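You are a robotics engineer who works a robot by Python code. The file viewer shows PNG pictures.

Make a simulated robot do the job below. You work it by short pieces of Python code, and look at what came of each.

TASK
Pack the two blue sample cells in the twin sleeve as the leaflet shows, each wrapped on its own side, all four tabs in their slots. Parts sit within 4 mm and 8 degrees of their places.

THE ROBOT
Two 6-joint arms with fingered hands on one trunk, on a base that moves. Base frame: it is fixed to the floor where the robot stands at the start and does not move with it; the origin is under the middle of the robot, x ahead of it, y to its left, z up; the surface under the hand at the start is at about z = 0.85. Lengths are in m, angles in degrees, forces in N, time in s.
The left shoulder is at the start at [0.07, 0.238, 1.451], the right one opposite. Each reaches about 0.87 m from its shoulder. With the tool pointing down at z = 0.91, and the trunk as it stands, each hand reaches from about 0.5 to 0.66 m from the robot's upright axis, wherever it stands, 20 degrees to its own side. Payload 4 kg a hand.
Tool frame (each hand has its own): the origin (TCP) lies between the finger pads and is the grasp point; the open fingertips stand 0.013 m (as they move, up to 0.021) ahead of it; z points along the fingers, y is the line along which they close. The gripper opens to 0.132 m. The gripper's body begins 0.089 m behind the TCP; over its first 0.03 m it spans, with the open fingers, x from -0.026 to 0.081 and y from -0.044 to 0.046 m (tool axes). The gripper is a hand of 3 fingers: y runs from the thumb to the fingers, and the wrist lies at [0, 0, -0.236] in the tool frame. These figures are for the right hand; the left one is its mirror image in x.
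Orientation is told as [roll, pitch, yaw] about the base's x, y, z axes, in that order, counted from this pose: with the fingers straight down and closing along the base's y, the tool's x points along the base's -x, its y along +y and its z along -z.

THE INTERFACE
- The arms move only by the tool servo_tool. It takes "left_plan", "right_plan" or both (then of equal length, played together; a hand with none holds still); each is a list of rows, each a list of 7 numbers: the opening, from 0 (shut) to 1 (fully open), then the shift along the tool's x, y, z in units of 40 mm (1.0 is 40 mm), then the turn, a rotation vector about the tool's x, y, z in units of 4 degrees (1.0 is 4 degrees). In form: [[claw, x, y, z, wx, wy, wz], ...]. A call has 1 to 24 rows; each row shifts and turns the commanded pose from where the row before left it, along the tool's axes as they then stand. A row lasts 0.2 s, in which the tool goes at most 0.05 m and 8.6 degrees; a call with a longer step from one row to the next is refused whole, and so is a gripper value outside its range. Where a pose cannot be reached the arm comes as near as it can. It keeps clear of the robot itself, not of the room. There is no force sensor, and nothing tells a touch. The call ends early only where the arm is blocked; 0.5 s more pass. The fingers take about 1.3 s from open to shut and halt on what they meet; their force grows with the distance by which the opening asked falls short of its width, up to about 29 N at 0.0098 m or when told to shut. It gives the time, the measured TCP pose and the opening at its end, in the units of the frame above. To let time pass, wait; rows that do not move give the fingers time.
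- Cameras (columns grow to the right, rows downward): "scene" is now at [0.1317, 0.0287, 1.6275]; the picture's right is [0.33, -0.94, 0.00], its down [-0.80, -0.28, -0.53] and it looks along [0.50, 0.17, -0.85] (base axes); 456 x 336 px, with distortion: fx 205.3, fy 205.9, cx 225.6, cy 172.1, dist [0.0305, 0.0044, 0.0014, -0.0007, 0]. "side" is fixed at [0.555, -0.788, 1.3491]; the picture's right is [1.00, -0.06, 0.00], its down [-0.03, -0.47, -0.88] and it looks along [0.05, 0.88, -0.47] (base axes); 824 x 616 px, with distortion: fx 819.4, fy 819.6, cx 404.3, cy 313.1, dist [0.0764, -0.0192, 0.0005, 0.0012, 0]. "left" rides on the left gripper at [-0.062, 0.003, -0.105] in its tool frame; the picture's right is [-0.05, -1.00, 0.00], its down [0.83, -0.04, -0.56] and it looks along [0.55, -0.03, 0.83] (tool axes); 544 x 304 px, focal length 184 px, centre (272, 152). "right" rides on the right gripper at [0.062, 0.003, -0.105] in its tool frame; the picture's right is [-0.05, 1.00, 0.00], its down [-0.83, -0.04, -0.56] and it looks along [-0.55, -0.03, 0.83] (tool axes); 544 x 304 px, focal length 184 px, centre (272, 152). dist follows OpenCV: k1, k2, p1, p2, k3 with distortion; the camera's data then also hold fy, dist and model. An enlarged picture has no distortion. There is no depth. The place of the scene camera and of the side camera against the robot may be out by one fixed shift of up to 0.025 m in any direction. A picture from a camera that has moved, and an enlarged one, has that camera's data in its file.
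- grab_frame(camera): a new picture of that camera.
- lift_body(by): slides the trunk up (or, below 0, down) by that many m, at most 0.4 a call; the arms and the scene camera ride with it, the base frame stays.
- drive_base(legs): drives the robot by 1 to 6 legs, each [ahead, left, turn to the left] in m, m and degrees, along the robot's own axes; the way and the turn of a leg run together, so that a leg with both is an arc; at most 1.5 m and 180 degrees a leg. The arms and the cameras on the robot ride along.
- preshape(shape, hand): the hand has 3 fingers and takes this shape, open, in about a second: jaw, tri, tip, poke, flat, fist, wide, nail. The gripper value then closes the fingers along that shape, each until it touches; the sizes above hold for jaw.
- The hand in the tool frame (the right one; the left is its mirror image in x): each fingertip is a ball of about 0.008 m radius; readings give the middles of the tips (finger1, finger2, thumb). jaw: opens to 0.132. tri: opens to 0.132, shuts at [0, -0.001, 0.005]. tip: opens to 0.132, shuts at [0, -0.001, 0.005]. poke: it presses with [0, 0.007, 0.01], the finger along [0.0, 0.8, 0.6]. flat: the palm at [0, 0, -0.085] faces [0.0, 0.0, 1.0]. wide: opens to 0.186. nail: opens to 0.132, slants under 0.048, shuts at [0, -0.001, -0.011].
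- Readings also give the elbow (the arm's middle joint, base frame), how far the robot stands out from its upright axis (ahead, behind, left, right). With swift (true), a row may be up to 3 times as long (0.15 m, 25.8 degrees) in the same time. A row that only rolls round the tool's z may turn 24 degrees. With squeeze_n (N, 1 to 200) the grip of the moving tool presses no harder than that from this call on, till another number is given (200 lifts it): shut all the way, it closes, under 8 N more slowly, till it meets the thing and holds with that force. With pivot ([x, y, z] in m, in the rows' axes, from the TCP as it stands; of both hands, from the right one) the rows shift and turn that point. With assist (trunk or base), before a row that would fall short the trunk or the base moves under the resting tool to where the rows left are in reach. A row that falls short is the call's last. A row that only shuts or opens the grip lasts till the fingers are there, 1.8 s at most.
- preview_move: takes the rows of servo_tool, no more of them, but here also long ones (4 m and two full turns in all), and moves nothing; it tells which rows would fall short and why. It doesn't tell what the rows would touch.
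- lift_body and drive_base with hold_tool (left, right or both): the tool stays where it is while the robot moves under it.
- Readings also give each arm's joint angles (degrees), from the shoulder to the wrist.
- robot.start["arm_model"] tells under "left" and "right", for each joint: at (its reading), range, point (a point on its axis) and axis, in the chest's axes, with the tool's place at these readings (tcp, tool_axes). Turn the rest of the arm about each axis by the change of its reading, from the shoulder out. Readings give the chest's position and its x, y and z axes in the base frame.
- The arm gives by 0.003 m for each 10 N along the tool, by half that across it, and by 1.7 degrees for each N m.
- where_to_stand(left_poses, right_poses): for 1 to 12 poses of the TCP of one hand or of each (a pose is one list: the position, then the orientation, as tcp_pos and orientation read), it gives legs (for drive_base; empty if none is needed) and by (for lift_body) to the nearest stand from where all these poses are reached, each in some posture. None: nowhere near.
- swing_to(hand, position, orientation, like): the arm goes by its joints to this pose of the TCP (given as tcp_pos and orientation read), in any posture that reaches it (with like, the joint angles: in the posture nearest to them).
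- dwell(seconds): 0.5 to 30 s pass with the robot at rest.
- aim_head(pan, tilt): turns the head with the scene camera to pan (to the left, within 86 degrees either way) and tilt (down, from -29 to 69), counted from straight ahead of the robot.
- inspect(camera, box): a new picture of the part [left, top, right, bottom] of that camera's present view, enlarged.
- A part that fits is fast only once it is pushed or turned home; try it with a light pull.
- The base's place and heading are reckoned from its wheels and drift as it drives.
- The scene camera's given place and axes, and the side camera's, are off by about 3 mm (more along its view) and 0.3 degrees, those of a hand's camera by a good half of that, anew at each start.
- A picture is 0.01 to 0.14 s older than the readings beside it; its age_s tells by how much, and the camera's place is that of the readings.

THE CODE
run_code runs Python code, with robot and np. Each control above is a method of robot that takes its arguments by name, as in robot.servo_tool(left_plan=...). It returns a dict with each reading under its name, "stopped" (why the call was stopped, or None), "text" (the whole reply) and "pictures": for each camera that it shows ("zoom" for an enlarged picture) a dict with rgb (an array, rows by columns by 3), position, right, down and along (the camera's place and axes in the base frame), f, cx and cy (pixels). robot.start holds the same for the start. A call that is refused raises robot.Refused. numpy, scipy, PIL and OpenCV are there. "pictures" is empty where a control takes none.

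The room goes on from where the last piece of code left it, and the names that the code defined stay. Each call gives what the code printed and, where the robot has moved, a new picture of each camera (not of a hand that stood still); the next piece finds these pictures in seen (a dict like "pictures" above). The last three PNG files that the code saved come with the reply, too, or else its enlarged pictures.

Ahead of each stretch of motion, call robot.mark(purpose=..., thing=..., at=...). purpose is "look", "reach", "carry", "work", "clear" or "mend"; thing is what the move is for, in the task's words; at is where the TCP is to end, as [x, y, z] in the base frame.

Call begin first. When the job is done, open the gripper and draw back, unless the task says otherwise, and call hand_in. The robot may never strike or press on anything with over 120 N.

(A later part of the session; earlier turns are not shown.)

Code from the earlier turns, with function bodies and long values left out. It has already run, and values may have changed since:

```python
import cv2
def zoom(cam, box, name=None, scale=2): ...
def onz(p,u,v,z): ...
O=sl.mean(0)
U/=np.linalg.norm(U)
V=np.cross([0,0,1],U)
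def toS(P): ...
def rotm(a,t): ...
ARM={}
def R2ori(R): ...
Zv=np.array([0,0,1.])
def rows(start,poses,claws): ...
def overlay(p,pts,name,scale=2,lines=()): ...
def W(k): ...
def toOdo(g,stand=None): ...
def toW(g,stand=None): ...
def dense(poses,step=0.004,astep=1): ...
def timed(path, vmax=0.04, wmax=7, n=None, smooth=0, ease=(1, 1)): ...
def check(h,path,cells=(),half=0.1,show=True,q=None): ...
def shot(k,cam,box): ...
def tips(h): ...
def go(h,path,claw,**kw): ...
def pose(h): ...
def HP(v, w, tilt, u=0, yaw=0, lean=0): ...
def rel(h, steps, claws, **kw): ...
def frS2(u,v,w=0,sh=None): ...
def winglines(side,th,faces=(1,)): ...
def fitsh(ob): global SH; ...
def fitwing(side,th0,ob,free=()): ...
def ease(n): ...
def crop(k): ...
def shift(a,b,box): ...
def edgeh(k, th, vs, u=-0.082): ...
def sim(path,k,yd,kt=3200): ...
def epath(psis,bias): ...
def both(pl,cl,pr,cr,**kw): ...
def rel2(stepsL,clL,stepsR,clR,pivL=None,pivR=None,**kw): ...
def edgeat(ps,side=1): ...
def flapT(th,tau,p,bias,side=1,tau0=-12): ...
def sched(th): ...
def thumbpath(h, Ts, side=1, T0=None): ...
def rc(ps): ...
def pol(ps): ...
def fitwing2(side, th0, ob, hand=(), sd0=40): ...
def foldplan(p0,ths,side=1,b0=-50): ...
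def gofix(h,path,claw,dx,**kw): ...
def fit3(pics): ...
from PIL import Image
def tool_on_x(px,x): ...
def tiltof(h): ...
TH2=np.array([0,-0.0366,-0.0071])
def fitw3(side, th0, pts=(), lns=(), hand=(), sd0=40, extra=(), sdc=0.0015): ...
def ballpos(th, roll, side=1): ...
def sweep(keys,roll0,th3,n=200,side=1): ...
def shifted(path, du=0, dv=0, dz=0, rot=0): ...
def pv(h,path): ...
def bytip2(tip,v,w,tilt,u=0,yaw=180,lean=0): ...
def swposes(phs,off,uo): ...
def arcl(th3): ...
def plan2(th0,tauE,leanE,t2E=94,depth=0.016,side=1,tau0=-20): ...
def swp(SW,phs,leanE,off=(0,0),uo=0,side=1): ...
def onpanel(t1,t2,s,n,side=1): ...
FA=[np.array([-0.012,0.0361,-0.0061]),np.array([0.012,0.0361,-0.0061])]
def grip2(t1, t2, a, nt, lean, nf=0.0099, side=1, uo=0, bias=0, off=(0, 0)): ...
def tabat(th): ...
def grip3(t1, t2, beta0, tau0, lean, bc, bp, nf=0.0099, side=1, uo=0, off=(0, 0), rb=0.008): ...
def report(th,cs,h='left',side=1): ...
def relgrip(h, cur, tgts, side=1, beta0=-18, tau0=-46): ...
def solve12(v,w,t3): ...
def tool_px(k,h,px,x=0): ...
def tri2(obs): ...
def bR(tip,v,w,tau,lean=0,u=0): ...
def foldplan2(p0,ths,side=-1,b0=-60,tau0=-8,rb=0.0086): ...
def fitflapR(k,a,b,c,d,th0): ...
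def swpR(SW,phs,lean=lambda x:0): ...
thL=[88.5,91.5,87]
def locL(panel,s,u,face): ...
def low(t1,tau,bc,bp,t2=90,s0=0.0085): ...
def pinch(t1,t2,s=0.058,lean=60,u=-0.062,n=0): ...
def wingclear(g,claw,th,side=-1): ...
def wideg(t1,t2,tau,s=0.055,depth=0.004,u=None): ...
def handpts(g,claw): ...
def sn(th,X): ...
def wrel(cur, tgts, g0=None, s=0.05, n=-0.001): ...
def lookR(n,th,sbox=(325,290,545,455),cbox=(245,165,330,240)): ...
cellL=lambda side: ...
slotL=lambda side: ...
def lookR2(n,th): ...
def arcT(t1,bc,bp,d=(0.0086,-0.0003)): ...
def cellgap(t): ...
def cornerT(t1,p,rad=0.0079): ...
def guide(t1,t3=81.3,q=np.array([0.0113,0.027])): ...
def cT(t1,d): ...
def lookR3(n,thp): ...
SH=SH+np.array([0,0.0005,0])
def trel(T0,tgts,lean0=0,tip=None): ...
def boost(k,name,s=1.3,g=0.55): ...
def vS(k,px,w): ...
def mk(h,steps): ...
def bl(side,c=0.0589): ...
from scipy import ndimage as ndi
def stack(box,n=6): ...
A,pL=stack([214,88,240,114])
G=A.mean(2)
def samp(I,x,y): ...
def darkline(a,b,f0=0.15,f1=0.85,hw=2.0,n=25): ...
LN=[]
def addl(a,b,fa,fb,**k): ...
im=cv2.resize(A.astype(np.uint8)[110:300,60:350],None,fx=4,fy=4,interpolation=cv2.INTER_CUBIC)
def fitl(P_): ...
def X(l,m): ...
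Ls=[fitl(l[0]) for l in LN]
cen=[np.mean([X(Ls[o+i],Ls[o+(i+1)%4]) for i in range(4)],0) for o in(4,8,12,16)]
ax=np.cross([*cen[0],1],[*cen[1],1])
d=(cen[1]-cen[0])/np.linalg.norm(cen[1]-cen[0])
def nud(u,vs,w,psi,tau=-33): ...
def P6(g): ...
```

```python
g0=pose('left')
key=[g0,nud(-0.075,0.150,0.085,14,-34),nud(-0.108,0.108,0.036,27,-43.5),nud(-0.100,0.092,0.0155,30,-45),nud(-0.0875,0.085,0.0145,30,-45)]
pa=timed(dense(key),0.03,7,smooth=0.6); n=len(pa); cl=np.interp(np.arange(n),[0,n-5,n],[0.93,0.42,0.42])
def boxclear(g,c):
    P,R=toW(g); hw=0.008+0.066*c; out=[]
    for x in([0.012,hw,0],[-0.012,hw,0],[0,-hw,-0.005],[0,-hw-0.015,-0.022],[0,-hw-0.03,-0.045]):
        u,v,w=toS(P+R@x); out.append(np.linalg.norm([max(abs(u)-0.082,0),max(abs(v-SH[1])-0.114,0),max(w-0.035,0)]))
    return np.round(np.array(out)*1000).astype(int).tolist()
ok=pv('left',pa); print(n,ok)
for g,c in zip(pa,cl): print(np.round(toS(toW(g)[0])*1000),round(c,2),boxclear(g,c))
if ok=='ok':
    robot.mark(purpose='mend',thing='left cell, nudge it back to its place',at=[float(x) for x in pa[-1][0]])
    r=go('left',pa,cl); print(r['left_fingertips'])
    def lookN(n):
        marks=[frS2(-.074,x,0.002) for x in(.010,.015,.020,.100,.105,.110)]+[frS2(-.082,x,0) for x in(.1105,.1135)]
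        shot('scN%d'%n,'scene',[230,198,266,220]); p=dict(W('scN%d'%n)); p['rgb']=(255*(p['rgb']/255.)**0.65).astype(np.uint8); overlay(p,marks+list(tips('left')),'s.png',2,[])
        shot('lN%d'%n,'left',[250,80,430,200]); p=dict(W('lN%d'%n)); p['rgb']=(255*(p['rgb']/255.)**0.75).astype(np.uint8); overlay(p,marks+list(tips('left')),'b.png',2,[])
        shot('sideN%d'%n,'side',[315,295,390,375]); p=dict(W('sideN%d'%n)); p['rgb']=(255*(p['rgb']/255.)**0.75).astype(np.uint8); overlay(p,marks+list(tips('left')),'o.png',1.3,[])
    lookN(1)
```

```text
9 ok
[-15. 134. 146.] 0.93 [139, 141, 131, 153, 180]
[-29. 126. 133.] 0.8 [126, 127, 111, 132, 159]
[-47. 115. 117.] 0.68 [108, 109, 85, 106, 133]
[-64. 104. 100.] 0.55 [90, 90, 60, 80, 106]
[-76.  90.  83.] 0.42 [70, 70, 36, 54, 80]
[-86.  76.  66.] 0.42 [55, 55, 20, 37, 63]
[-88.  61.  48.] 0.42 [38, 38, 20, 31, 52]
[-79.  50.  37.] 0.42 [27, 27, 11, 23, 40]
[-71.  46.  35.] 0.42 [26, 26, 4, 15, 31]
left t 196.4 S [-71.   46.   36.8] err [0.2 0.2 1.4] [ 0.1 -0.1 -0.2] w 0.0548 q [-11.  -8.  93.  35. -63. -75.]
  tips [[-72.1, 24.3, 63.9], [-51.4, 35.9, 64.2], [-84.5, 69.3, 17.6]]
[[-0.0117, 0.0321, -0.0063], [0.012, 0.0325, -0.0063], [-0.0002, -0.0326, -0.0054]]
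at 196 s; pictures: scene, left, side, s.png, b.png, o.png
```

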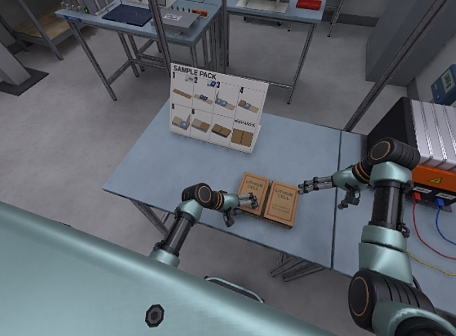

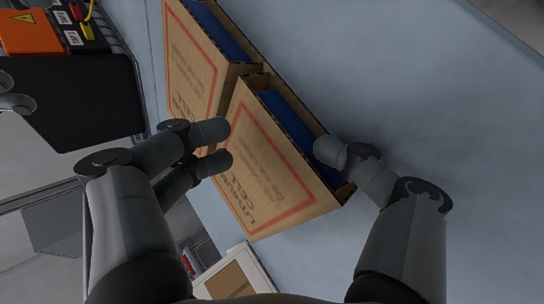

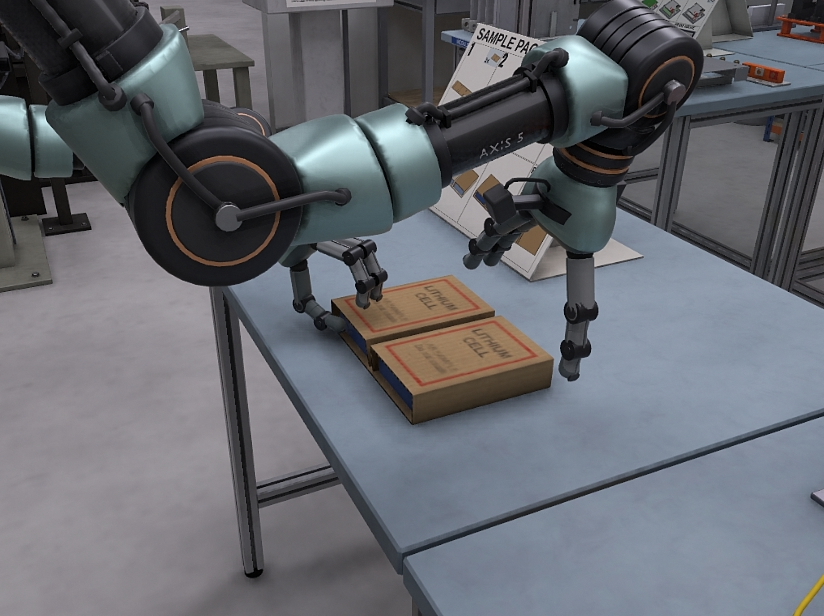

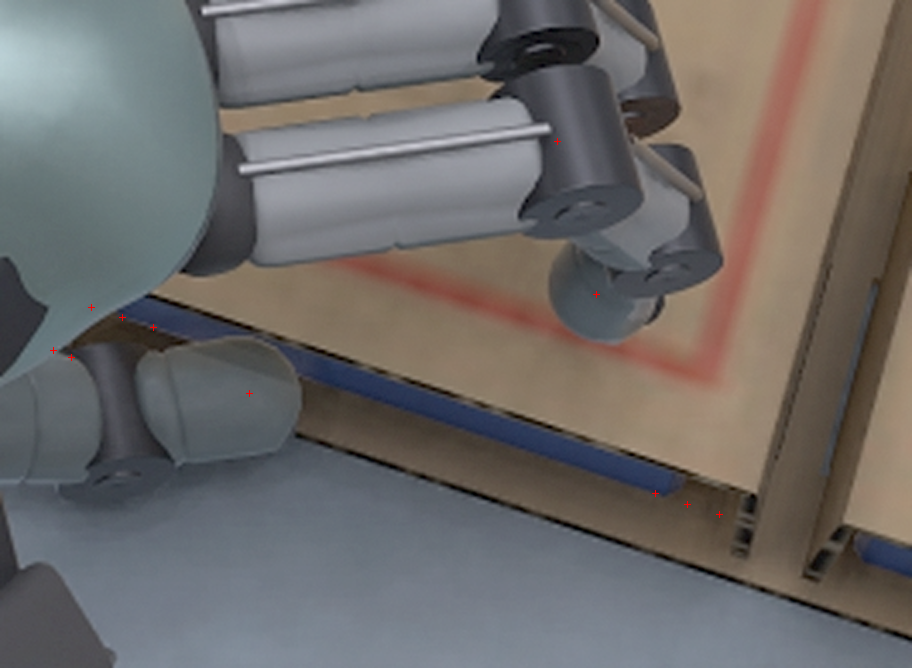

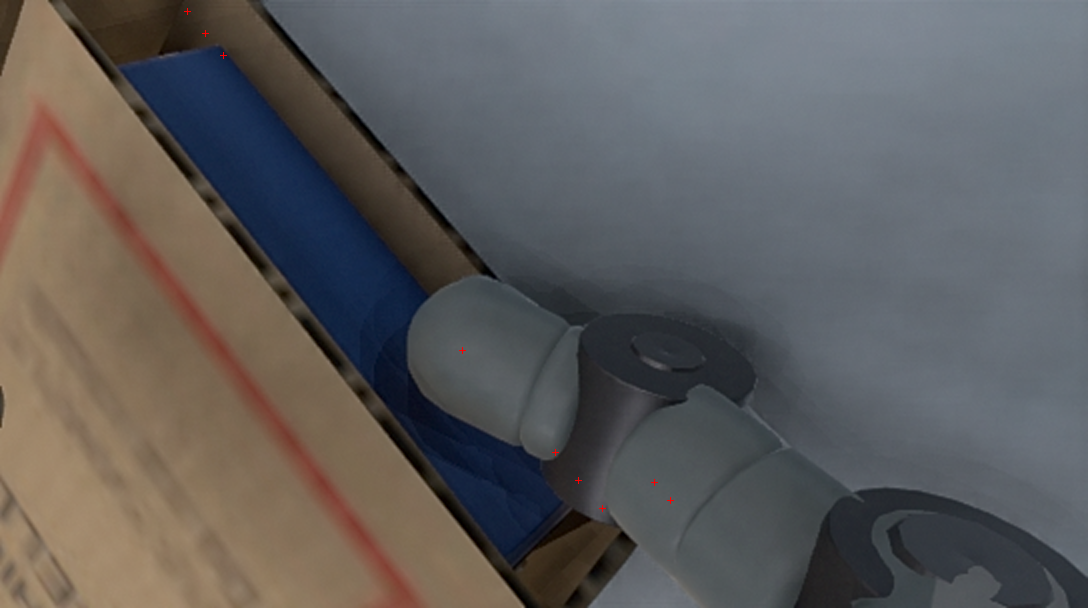

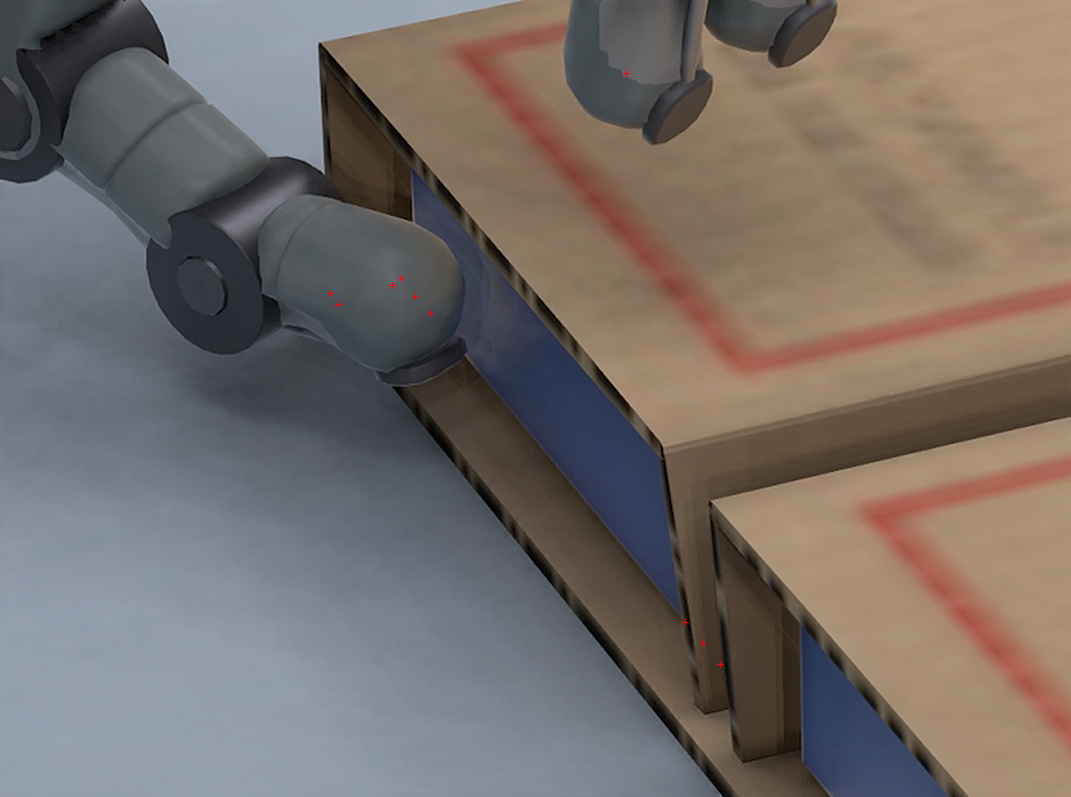

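```python
g=pose('left')
robot.mark(purpose='mend',thing='left cell, nudge it back to its place',at=[float(x) for x in g[0]+0.0062*U-0.0055*V])
r=rel('left',[(1.6,0,-1,0),(3.3,-0.6,-1.8,0),(4.6,-2.5,-1.8,0),(5.7,-4.5,-1.8,0),(6.2,-5.5,-1.8,0)],0.42)
lookN(2)
```

```text
left t 197.7 w 0.0548 [[-0.0123, 0.0348, -0.0059], [0.0122, 0.0343, -0.005], [0.0005, -0.0375, -0.0071]] q [-10.  -9.  92.  35. -63. -74.]
  tips [[-67.3, 18.3, 63.5], [-45.9, 30.3, 62.5], [-82.2, 70.0, 13.4]]
at 198 s; pictures: scene, left, side, s.png, b.png, o.png
```

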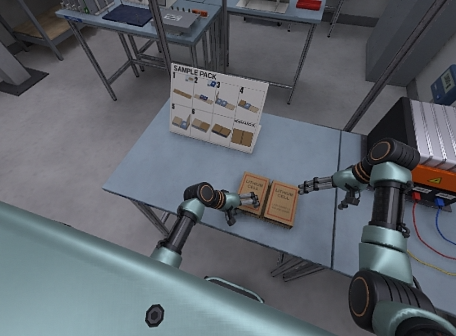

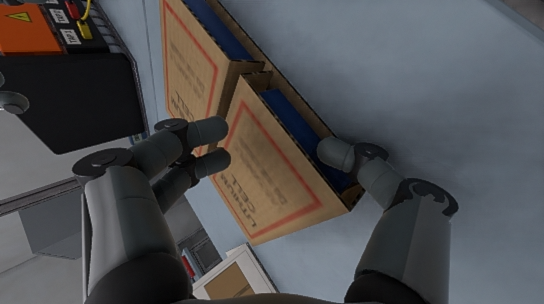

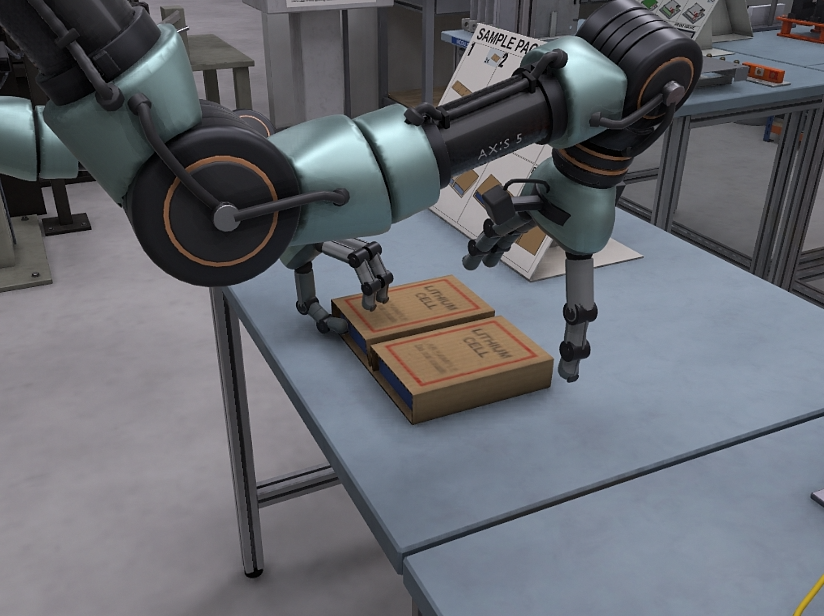

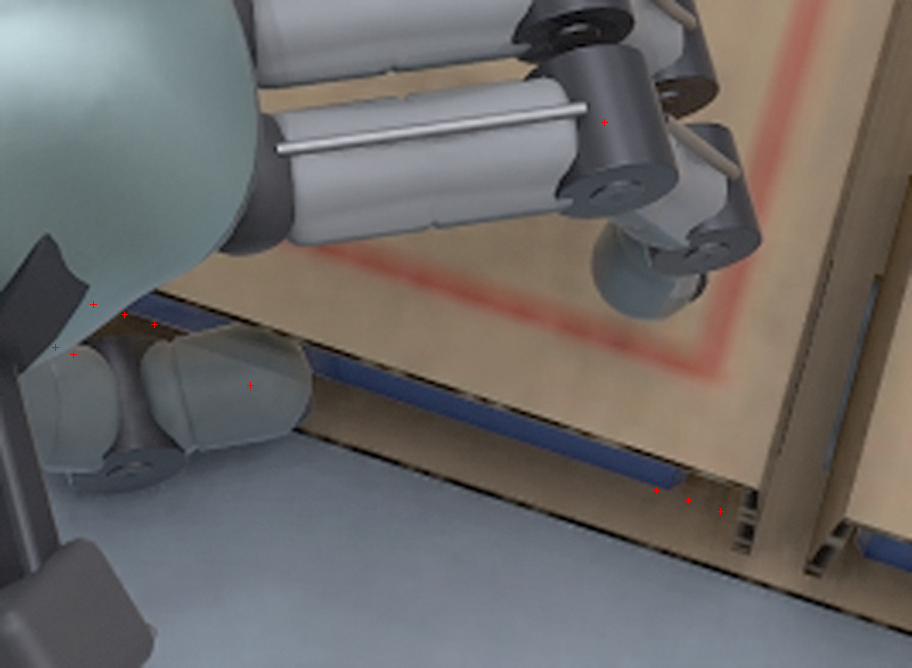

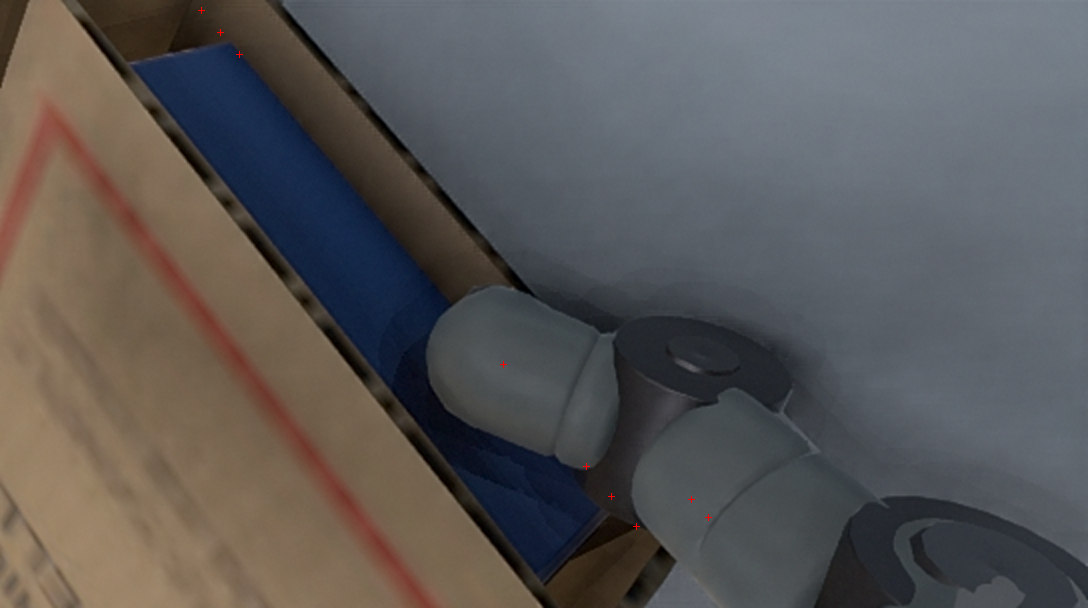

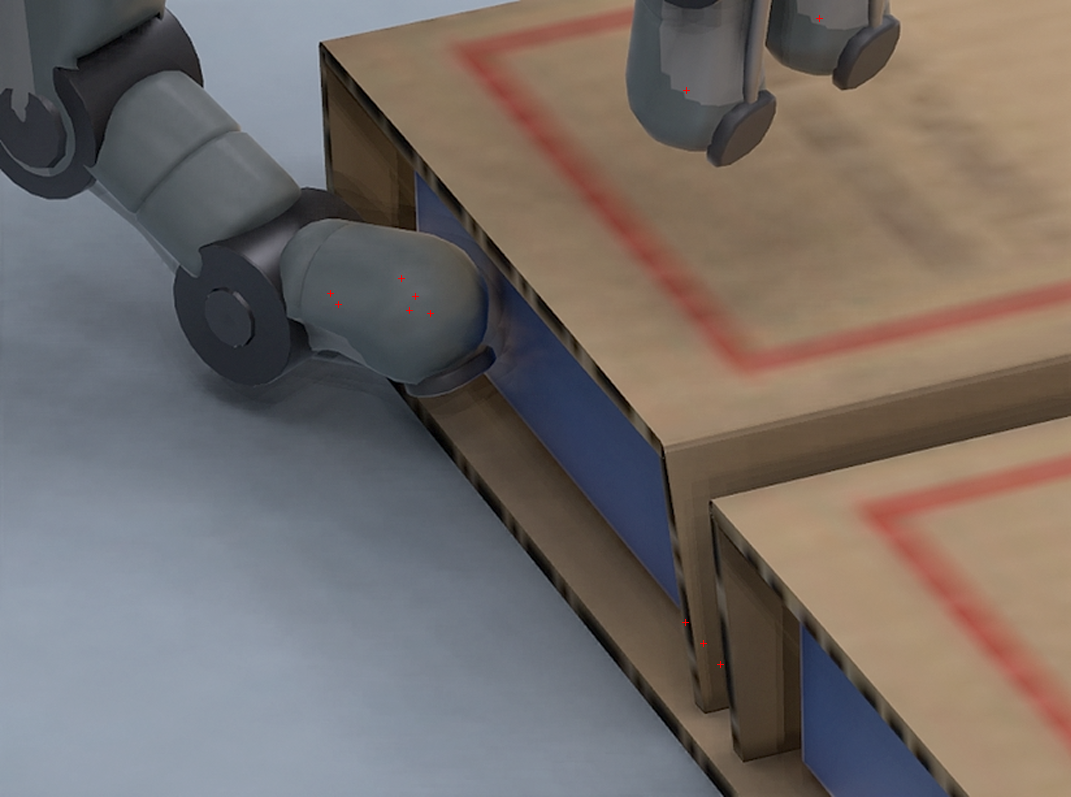

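```python
g=pose('left')
robot.mark(purpose='mend',thing='left cell, nudge it back to its place',at=[float(x) for x in g[0]+0.0018*U-0.0042*V])
r=rel('left',[(0.5,-1.3,0,0),(1.3,-3.1,0,0),(1.8,-4.2,0,0)],0.42)
lookN(3)
```

```text
left t 198.8 w 0.0558 [[-0.0123, 0.0348, -0.0059], [0.0122, 0.0343, -0.005], [0.0005, -0.0375, -0.0071]] q [-10. -10.  91.  34. -63. -74.]
  tips [[-65.2, 12.9, 63.7], [-43.8, 24.8, 62.7], [-80.0, 64.5, 13.6]]
at 199 s; pictures: scene, left, side, s.png, b.png, o.png
```

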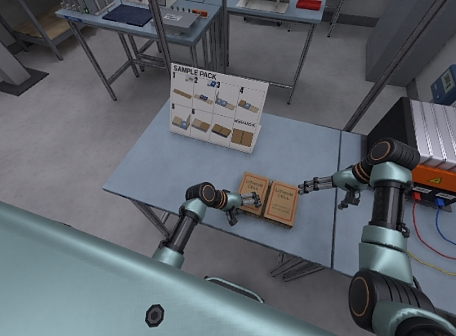

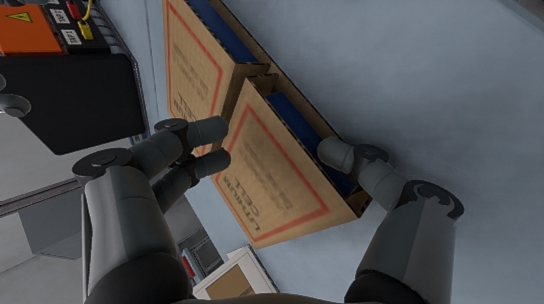

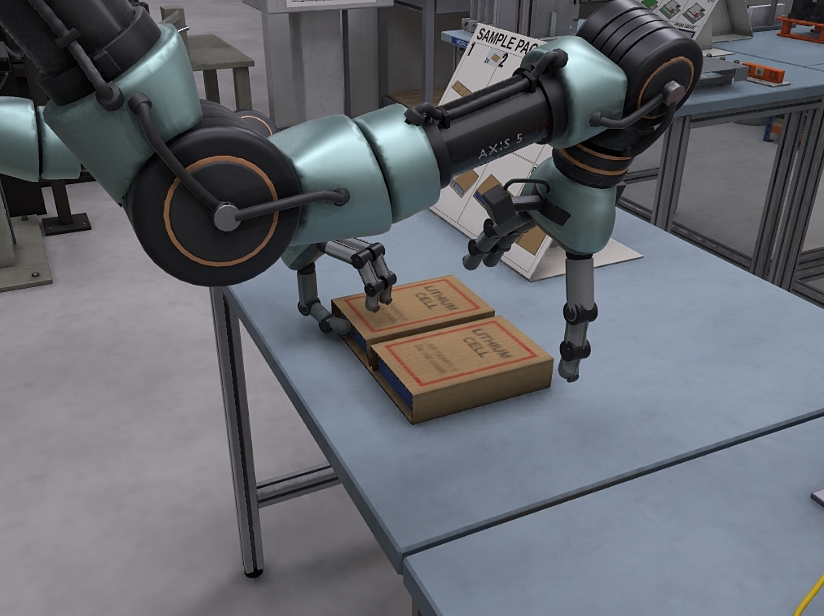

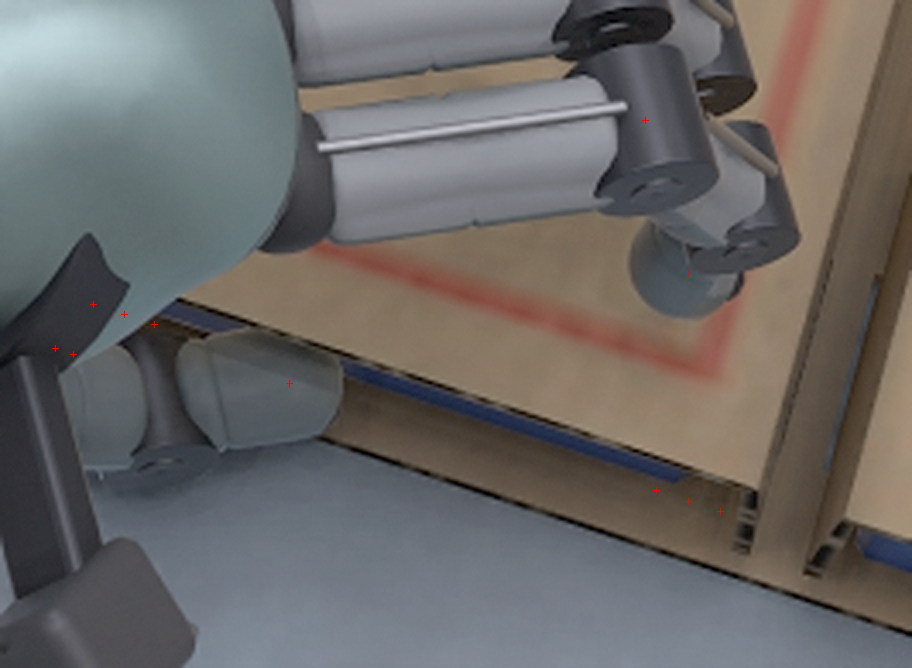

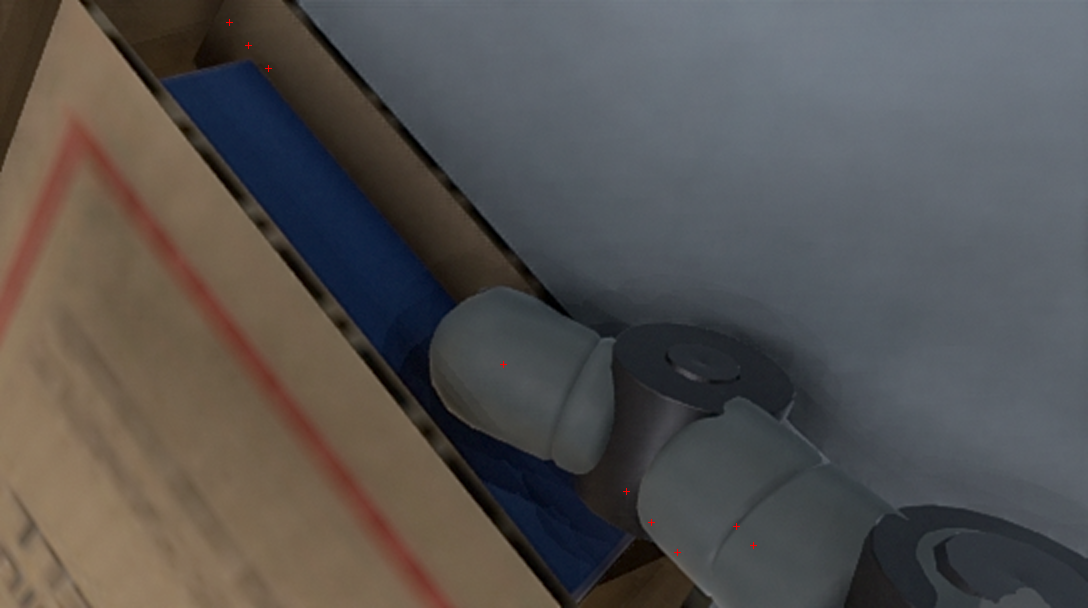

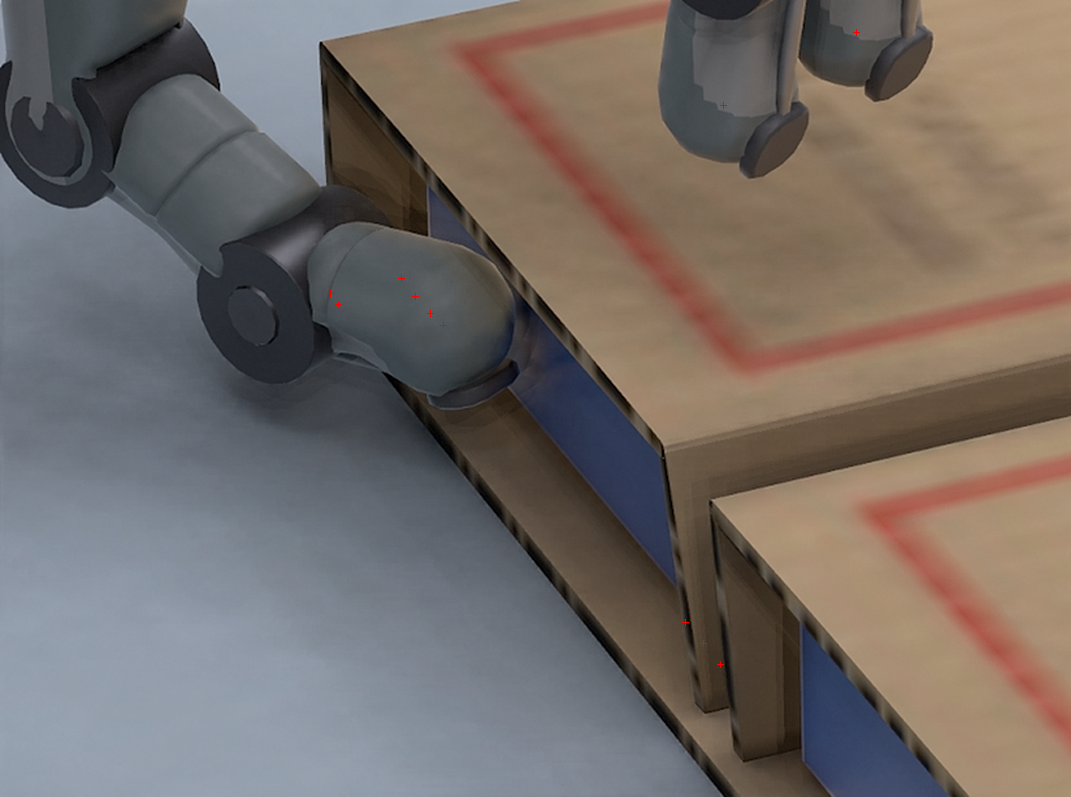

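```python
TH5=np.array([0,-0.0418,-0.003])
def nud2(u,vs,w,psi,tau,tip=TH5):
    R=rotm(Zv,np.radians(psi))@HP(0,0,tau,0,180,0)[1]; X=frS2(u,vs,w); return toOdo((X-R@tip,R))
for h in(0.05,0.065,0.08,0.095,0.11):
    print(h,[(psi,pv('left',[nud2(-0.1,0.09,0.09,25,-45),nud2(0,0.11,0.03+h,-10,-35),nud2(0.098,0.094,0.014+h,psi,-31),nud2(0.080,0.080,0.014+h,psi,-31)])) for psi in(-38,-45)])
    check('left',[nud2(0.098,0.094,0.014+h,-45,-31)])
# measure the cell in the hand camera, against the sleeve's own edge
def cellN(k,pc,pe,pw):
    p=W(k); f=lambda px,w:toS(onz(p,px[0]/2,px[1]/2,O[2]+w))*1000
    c=f(pc,0.002); e=np.array([f(x,0) for x in pe]); ue=np.interp(c[1],e[:,1],e[:,0]); print(k,'corner',np.round(c,1),'recess',round(c[0]-ue,1),'edge',np.round(e,1).tolist())
cellN('lN1',(221,45),[(262,0),(490,268)],None); cellN('lN2',(232,43),[(276,0),(530,290)],None); cellN('lN3',(251,59),[(291,0),(566,312)],None)
```

```text
0.05 [(-38, ('3, 4', 'the arm is stretched', '0.018')), (-45, ('3, 4', 'the arm is stretched', '0.022'))]
[72 54 83] [  67   -8   -9   20  -78 -134] -11 E {'table': 0.163, 'leaf': 0.166, 'fing': 0.021}
0.065 [(-38, ('3, 4', 'the arm is stretched', '0.014')), (-45, ('3, 4', 'the arm is stretched', '0.018'))]
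[72 54 98] [  57   -8   12   19  -89 -130] 10 E {'table': 0.171, 'leaf': 0.158, 'fing': 0.036}
0.08 [(-38, ('3', 'the arm is stretched', '0.009')), (-45, ('3, 4', 'the arm is stretched', '0.014'))]
[ 72  54 113] [  57   -8   14   19  -91 -129] 12 E {'table': 0.183, 'leaf': 0.159, 'fing': 0.051}
0.095 [(-38, ('3', 'the arm is stretched', '0.005')), (-45, ('3', 'the arm is stretched', '0.011'))]
[ 72  54 128] [  57   -8   17   19  -94 -128] 15 E {'table': 0.196, 'leaf': 0.161, 'fing': 0.066}
0.11 [(-38, 'ok'), (-45, ('3', 'the arm is stretched', '0.006'))]
[ 72  54 143] [  57   -9   20   19  -96 -128] 14 E {'table': 0.209, 'leaf': 0.164, 'fing': 0.081}
lN1 corner [-74.3   6.1   2. ] recess 9.9 edge [[-84.2, 7.6, 0.0], [-83.5, 61.6, 0.0]]
lN2 corner [-73.8   5.3   2. ] recess 9.6 edge [[-83.4, 7.2, 0.0], [-83.4, 64.1, 0.0]]
lN3 corner [-72.1   4.1   2. ] recess 10.8 edge [[-82.9, 3.8, 0.0], [-82.9, 63.9, 0.0]]
at 199 s; pictures: scene, side
```

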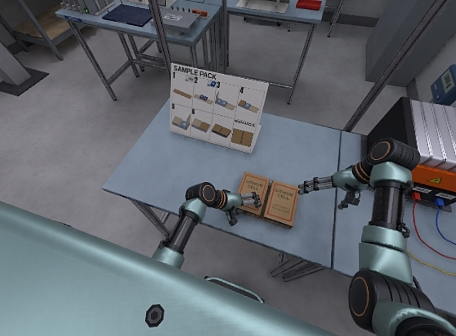

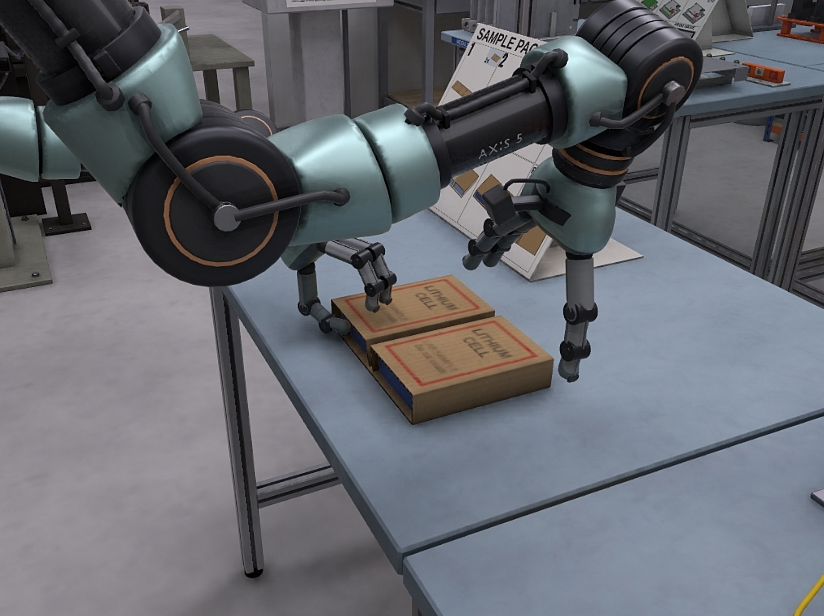

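```python
FN=np.array([-0.012,0.0325,-0.0085])
g0=pose('left')
key=[g0,nud(-0.099,0.087,0.020,30,-44),nud(-0.088,0.118,0.062,35,-35),nud2(0.025,0.095,0.080,47,-17,FN),nud2(0.098,0.096,0.060,55,-2,FN),nud2(0.103,0.095,0.024,55,0,FN),nud2(0.0895,0.092,0.0148,55,0,FN)]
pa=timed(dense(key),0.028,7,smooth=0.5); n=len(pa); cl=np.interp(np.arange(n),[0,3,n-5,n],[0.42,0.42,0.37,0.37])
def boxclear(g,c):
    P,R=toW(g); hw=0.008+0.066*c; out=[]
    for x in([0.012,hw,-0.008],[-0.012,hw,-0.008],[-0.012,hw+0.018,-0.02],[0,-hw,-0.008],[0,-hw-0.017,-0.022]):
        u,v,w=toS(P+R@x); out.append(np.linalg.norm([max(abs(u)-0.082,0),max(abs(v-SH[1])-0.114,0),max(w-0.035,0)]))
    return np.round(np.array(out)*1000).astype(int).tolist()
ok=pv('left',pa); print(n,ok); check('left',pa[-3:])
mins=[]
for g,c in zip(pa,cl): b=boxclear(g,c); mins.append(min(b)); print(np.round(toS(toW(g)[0])*1000),round(c,2),b)
if ok=='ok' and min(mins[2:-2])>=13:
    robot.mark(purpose='mend',thing='left cell, nudge it back to its place',at=[float(x) for x in pa[-1][0]])
    r=go('left',pa,cl); print(r['left_fingertips'])
    def lookF(n):
        marks=[frS2(-.074,x,0.002) for x in(.010,.015,.020,.100,.105,.110)]+[frS2(-.082,x,0) for x in(.1105,.1135)]
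        shot('scN%d'%n,'scene',[230,198,266,220]); p=dict(W('scN%d'%n)); p['rgb']=(255*(p['rgb']/255.)**0.6).astype(np.uint8); overlay(p,marks,'s.png',2,[])
        shot('lN%d'%n,'left',[130,70,370,230]); p=dict(W('lN%d'%n)); overlay(p,list(tips('left')),'b.png',2,winglines(1,thL,(-1,)))
        shot('sideN%d'%n,'side',[410,245,490,310]); p=dict(W('sideN%d'%n)); overlay(p,list(tips('left')),'o.png',1.3,winglines(1,thL,(-1,)))
    lookF(4)
```

```text
12 ('4, 5, 6, 7, 8, 9, 10, 11, 12', "the arm would meet the robot's body", '0.016')
[ 82 110  29] [ 39 -12  35  -9 -75 -25] 11  {'table': 0.107, 'leaf': 0.135, 'fing': 0.018}
[ 78 109  12] [ 42 -12  27  -9 -70 -23] 11  {'table': 0.09, 'leaf': 0.13, 'fing': 0.002}
[ 71 107   6] [ 40 -12  30 -10 -70 -23] 11  {'table': 0.084, 'leaf': 0.134, 'fing': -0.004}
[-73.  42.  37.] 0.42 [33, 33, 54, 6, 17]
[-79.  53.  47.] 0.42 [42, 42, 63, 13, 25]
[-72.  69.  67.] 0.42 [60, 60, 81, 18, 30]
[-55.  83.  75.] 0.42 [66, 66, 85, 29, 41]
[-30.  93.  70.] 0.41 [58, 58, 77, 32, 47]
[ -5. 103.  66.] 0.4 [50, 50, 68, 37, 53]
[ 21. 110.  61.] 0.38 [43, 43, 59, 40, 57]
[ 47. 111.  56.] 0.37 [34, 34, 49, 39, 55]
[ 73. 111.  50.] 0.37 [34, 27, 45, 36, 52]
[ 82. 110.  29.] 0.37 [34, 20, 37, 28, 41]
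[ 78. 109.  12.] 0.37 [30, 16, 31, 26, 36]
[ 71. 107.   6.] 0.37 [22, 8, 23, 25, 34]
at 199 s; pictures: scene, side
```

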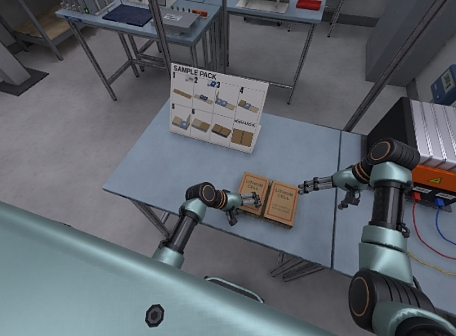

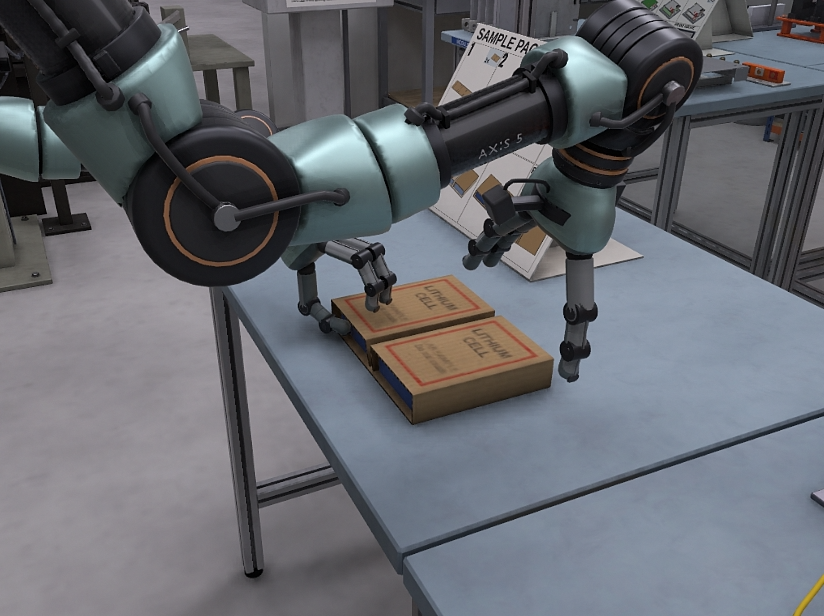

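```python
fin=[nud2(0.098,0.100,0.060,50,-4,FN),nud2(0.103,0.096,0.024,55,0,FN),nud2(0.0895,0.092,0.0148,55,0,FN)]
print(pv('left',fin+[nud2(0.080,0.084,0.0148,55,0,FN)]))
key=[g0,nud(-0.102,0.090,0.019,30,-45),nud(-0.092,0.132,0.052,25,-42),nud2(0.02,0.118,0.082,24,-26,FN)]+fin
pa=timed(dense(key),0.024,7,smooth=0.4); n=len(pa); cl=np.interp(np.arange(n),[0,3,n-5,n],[0.42,0.42,0.37,0.37])
ok=pv('left',pa); print(n,ok)
mins=[]
for g,c in zip(pa,cl): b=boxclear(g,c); mins.append(min(b)); print(np.round(toS(toW(g)[0])*1000),round(c,2),b)
def lookF(n):
    marks=[frS2(-.074,x,0.002) for x in(.010,.015,.020,.100,.105,.110)]+[frS2(-.082,x,0) for x in(.1105,.1135)]
    shot('scN%d'%n,'scene',[230,198,266,220]); p=dict(W('scN%d'%n)); p['rgb']=(255*(p['rgb']/255.)**0.6).astype(np.uint8); overlay(p,marks,'s.png',2,[])
    shot('lN%d'%n,'left',[130,70,370,230]); p=dict(W('lN%d'%n)); overlay(p,list(tips('left')),'b.png',2,winglines(1,thL,(-1,)))
    shot('sideN%d'%n,'side',[410,245,490,310]); p=dict(W('sideN%d'%n)); overlay(p,list(tips('left')),'o.png',1.3,winglines(1,thL,(-1,)))
if ok=='ok' and min(mins[2:-2])>=15:
    robot.mark(purpose='mend',thing='left cell, nudge it back to its place',at=[float(x) for x in pa[-1][0]])
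    r=go('left',pa,cl); print(r['left_fingertips'])
    lookF(4)
```

```text
('1, 2, 3, 4', "the arm would meet the robot's body", '0.153')
17 ok
[-71.  41.  37.] 0.42 [32, 32, 54, 5, 16]
[-83.  51.  41.] 0.42 [37, 37, 58, 16, 27]
[-82.  69.  54.] 0.42 [49, 49, 70, 15, 29]
[-78.  86.  68.] 0.42 [63, 63, 84, 22, 41]
[-61.  98.  69.] 0.41 [63, 63, 84, 32, 50]
[-40. 107.  67.] 0.41 [59, 59, 79, 40, 59]
[-18. 116.  65.] 0.4 [55, 55, 75, 49, 68]
[  3. 125.  62.] 0.4 [51, 51, 70, 58, 78]
[ 22. 132.  60.] 0.39 [48, 47, 65, 64, 84]
[ 35. 129.  58.] 0.39 [43, 42, 60, 61, 80]
[ 47. 126.  56.] 0.38 [38, 38, 55, 56, 75]
[ 59. 123.  53.] 0.38 [34, 33, 49, 51, 69]
[ 71. 119.  51.] 0.37 [35, 29, 46, 46, 63]
[ 82. 116.  46.] 0.37 [38, 26, 45, 39, 56]
[ 84. 112.  24.] 0.37 [35, 21, 36, 31, 42]
[ 77. 109.  11.] 0.37 [29, 15, 30, 27, 36]
[ 71. 107.   6.] 0.37 [22, 8, 23, 25, 34]
left t 203.3 S [ 70.8 108.4   5.8] err [ 0.1  1.1 -0.5] [-0.4 -0.1  0.1] w 0.0493 q [ 37. -12.  35. -10. -73. -24.]
  tips [[90.8, 80.3, 15.8], [105.1, 99.8, 16.2], [43.9, 127.8, 16.4]]
[[-0.0116, 0.0325, -0.0098], [0.0126, 0.0331, -0.0103], [0.0005, -0.0331, -0.0107]]
at 203 s; pictures: scene, left, side, s.png, b.png, o.png
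```

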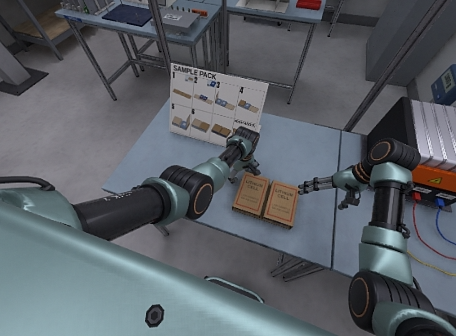

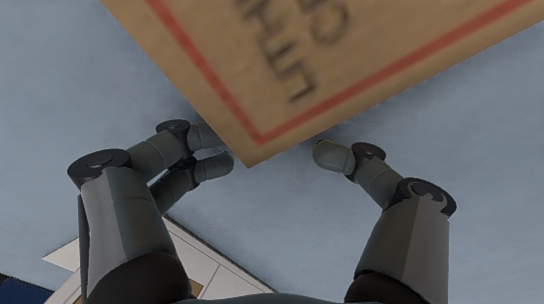

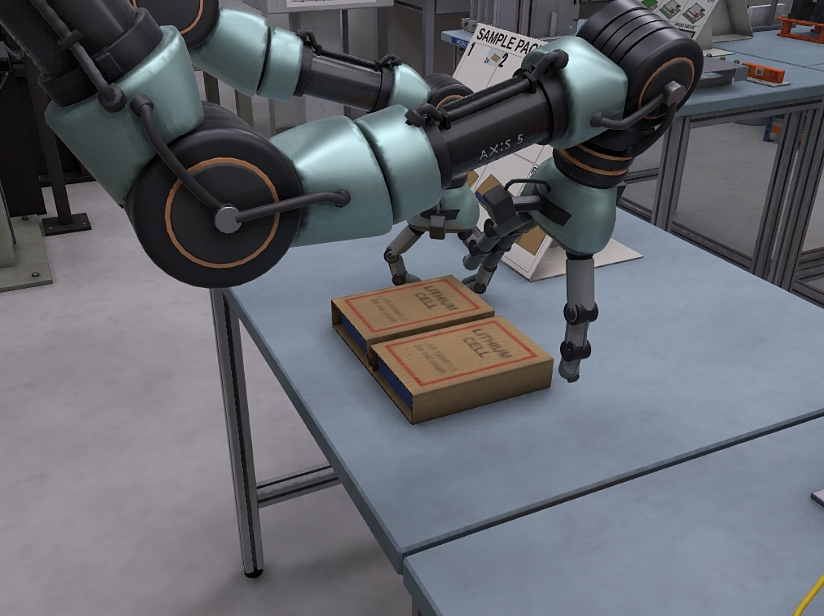

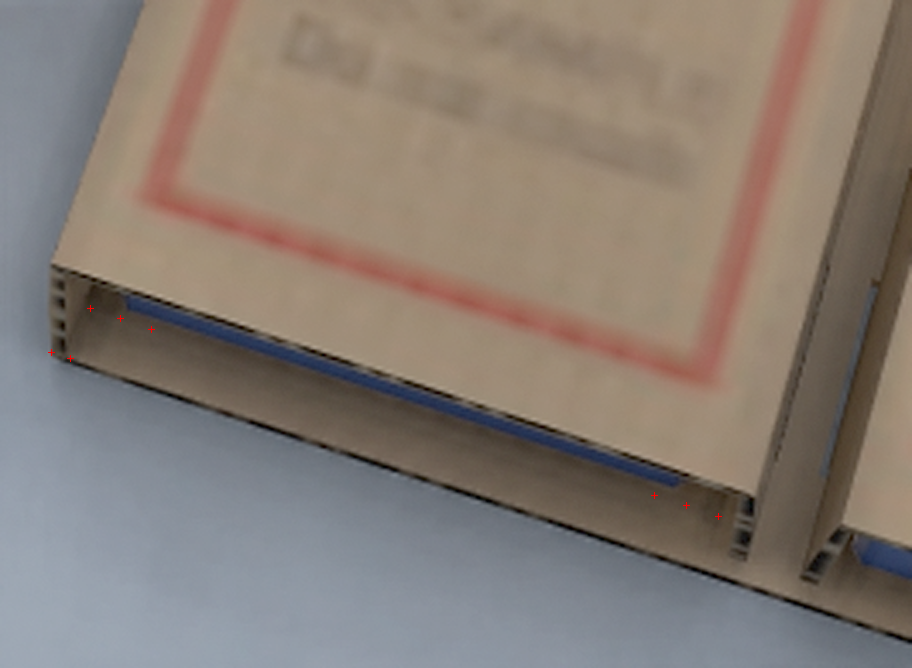

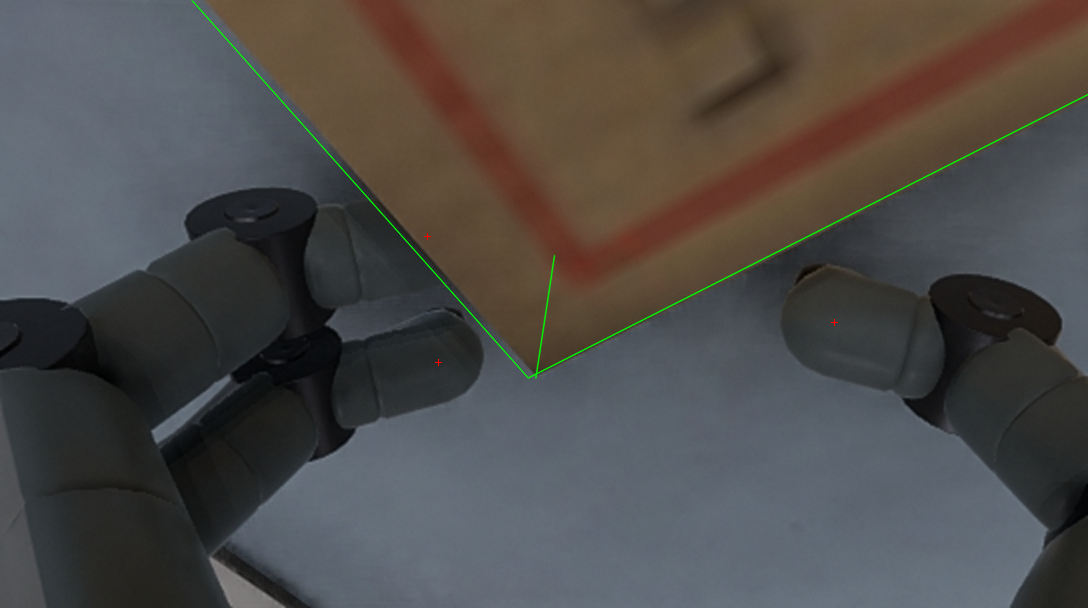

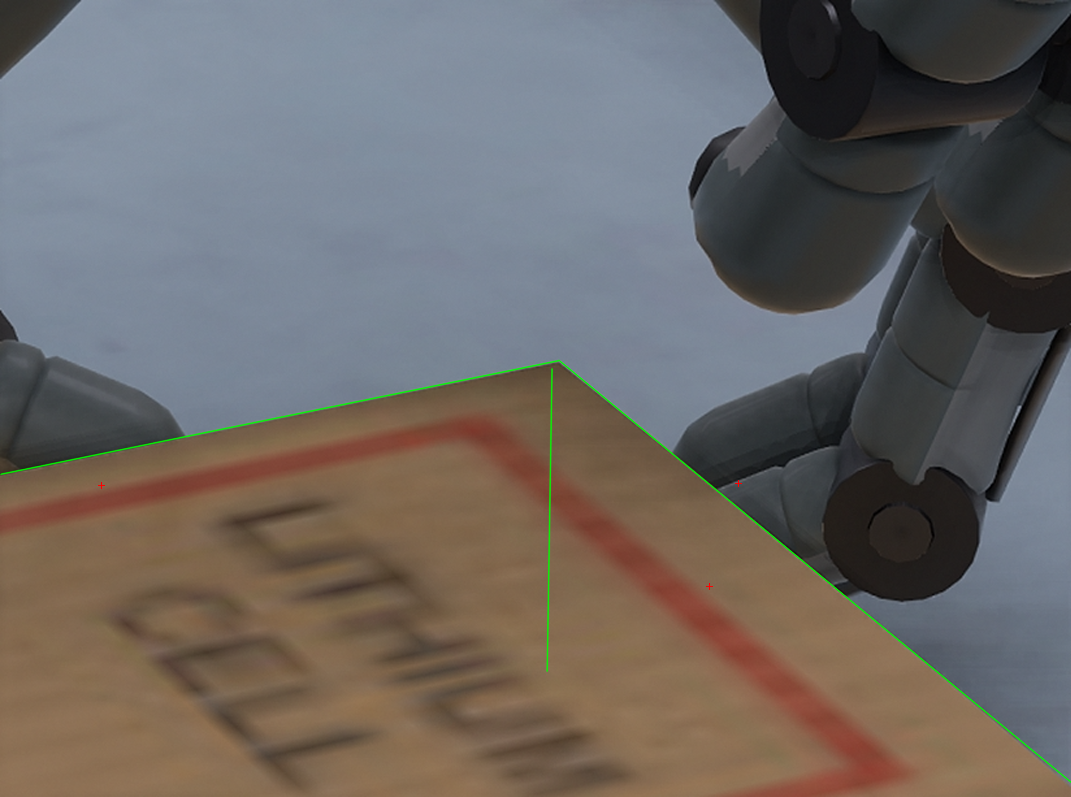

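```python
g=pose('left')
st=[(-2.2,0,-0.5,0),(-5.0,-0.3,-1,0),(-6.6,-1.7,-1,0),(-7.7,-3.6,-1,0),(-8.4,-4.9,-1,0)]
ok=pv('left',mk('left',st+[(-10,-8,-1,0)])); print(ok)
if ok=='ok':
    robot.mark(purpose='mend',thing='left cell, nudge it back to its place',at=[float(x) for x in g[0]-0.0084*U-0.0049*V])
    r=rel('left',st,0.37)
    lookF(5)
```

```text
ok
left t 204.5 w 0.0493 [[-0.0116, 0.0325, -0.0098], [0.0126, 0.0331, -0.0103], [0.0005, -0.0331, -0.0107]] q [ 35. -13.  38. -11. -74. -24.]
  tips [[85.5, 77.1, 16.6], [99.8, 96.6, 17.0], [38.7, 124.7, 17.3]]
at 205 s; pictures: scene, left, side, s.png, b.png, o.png
```

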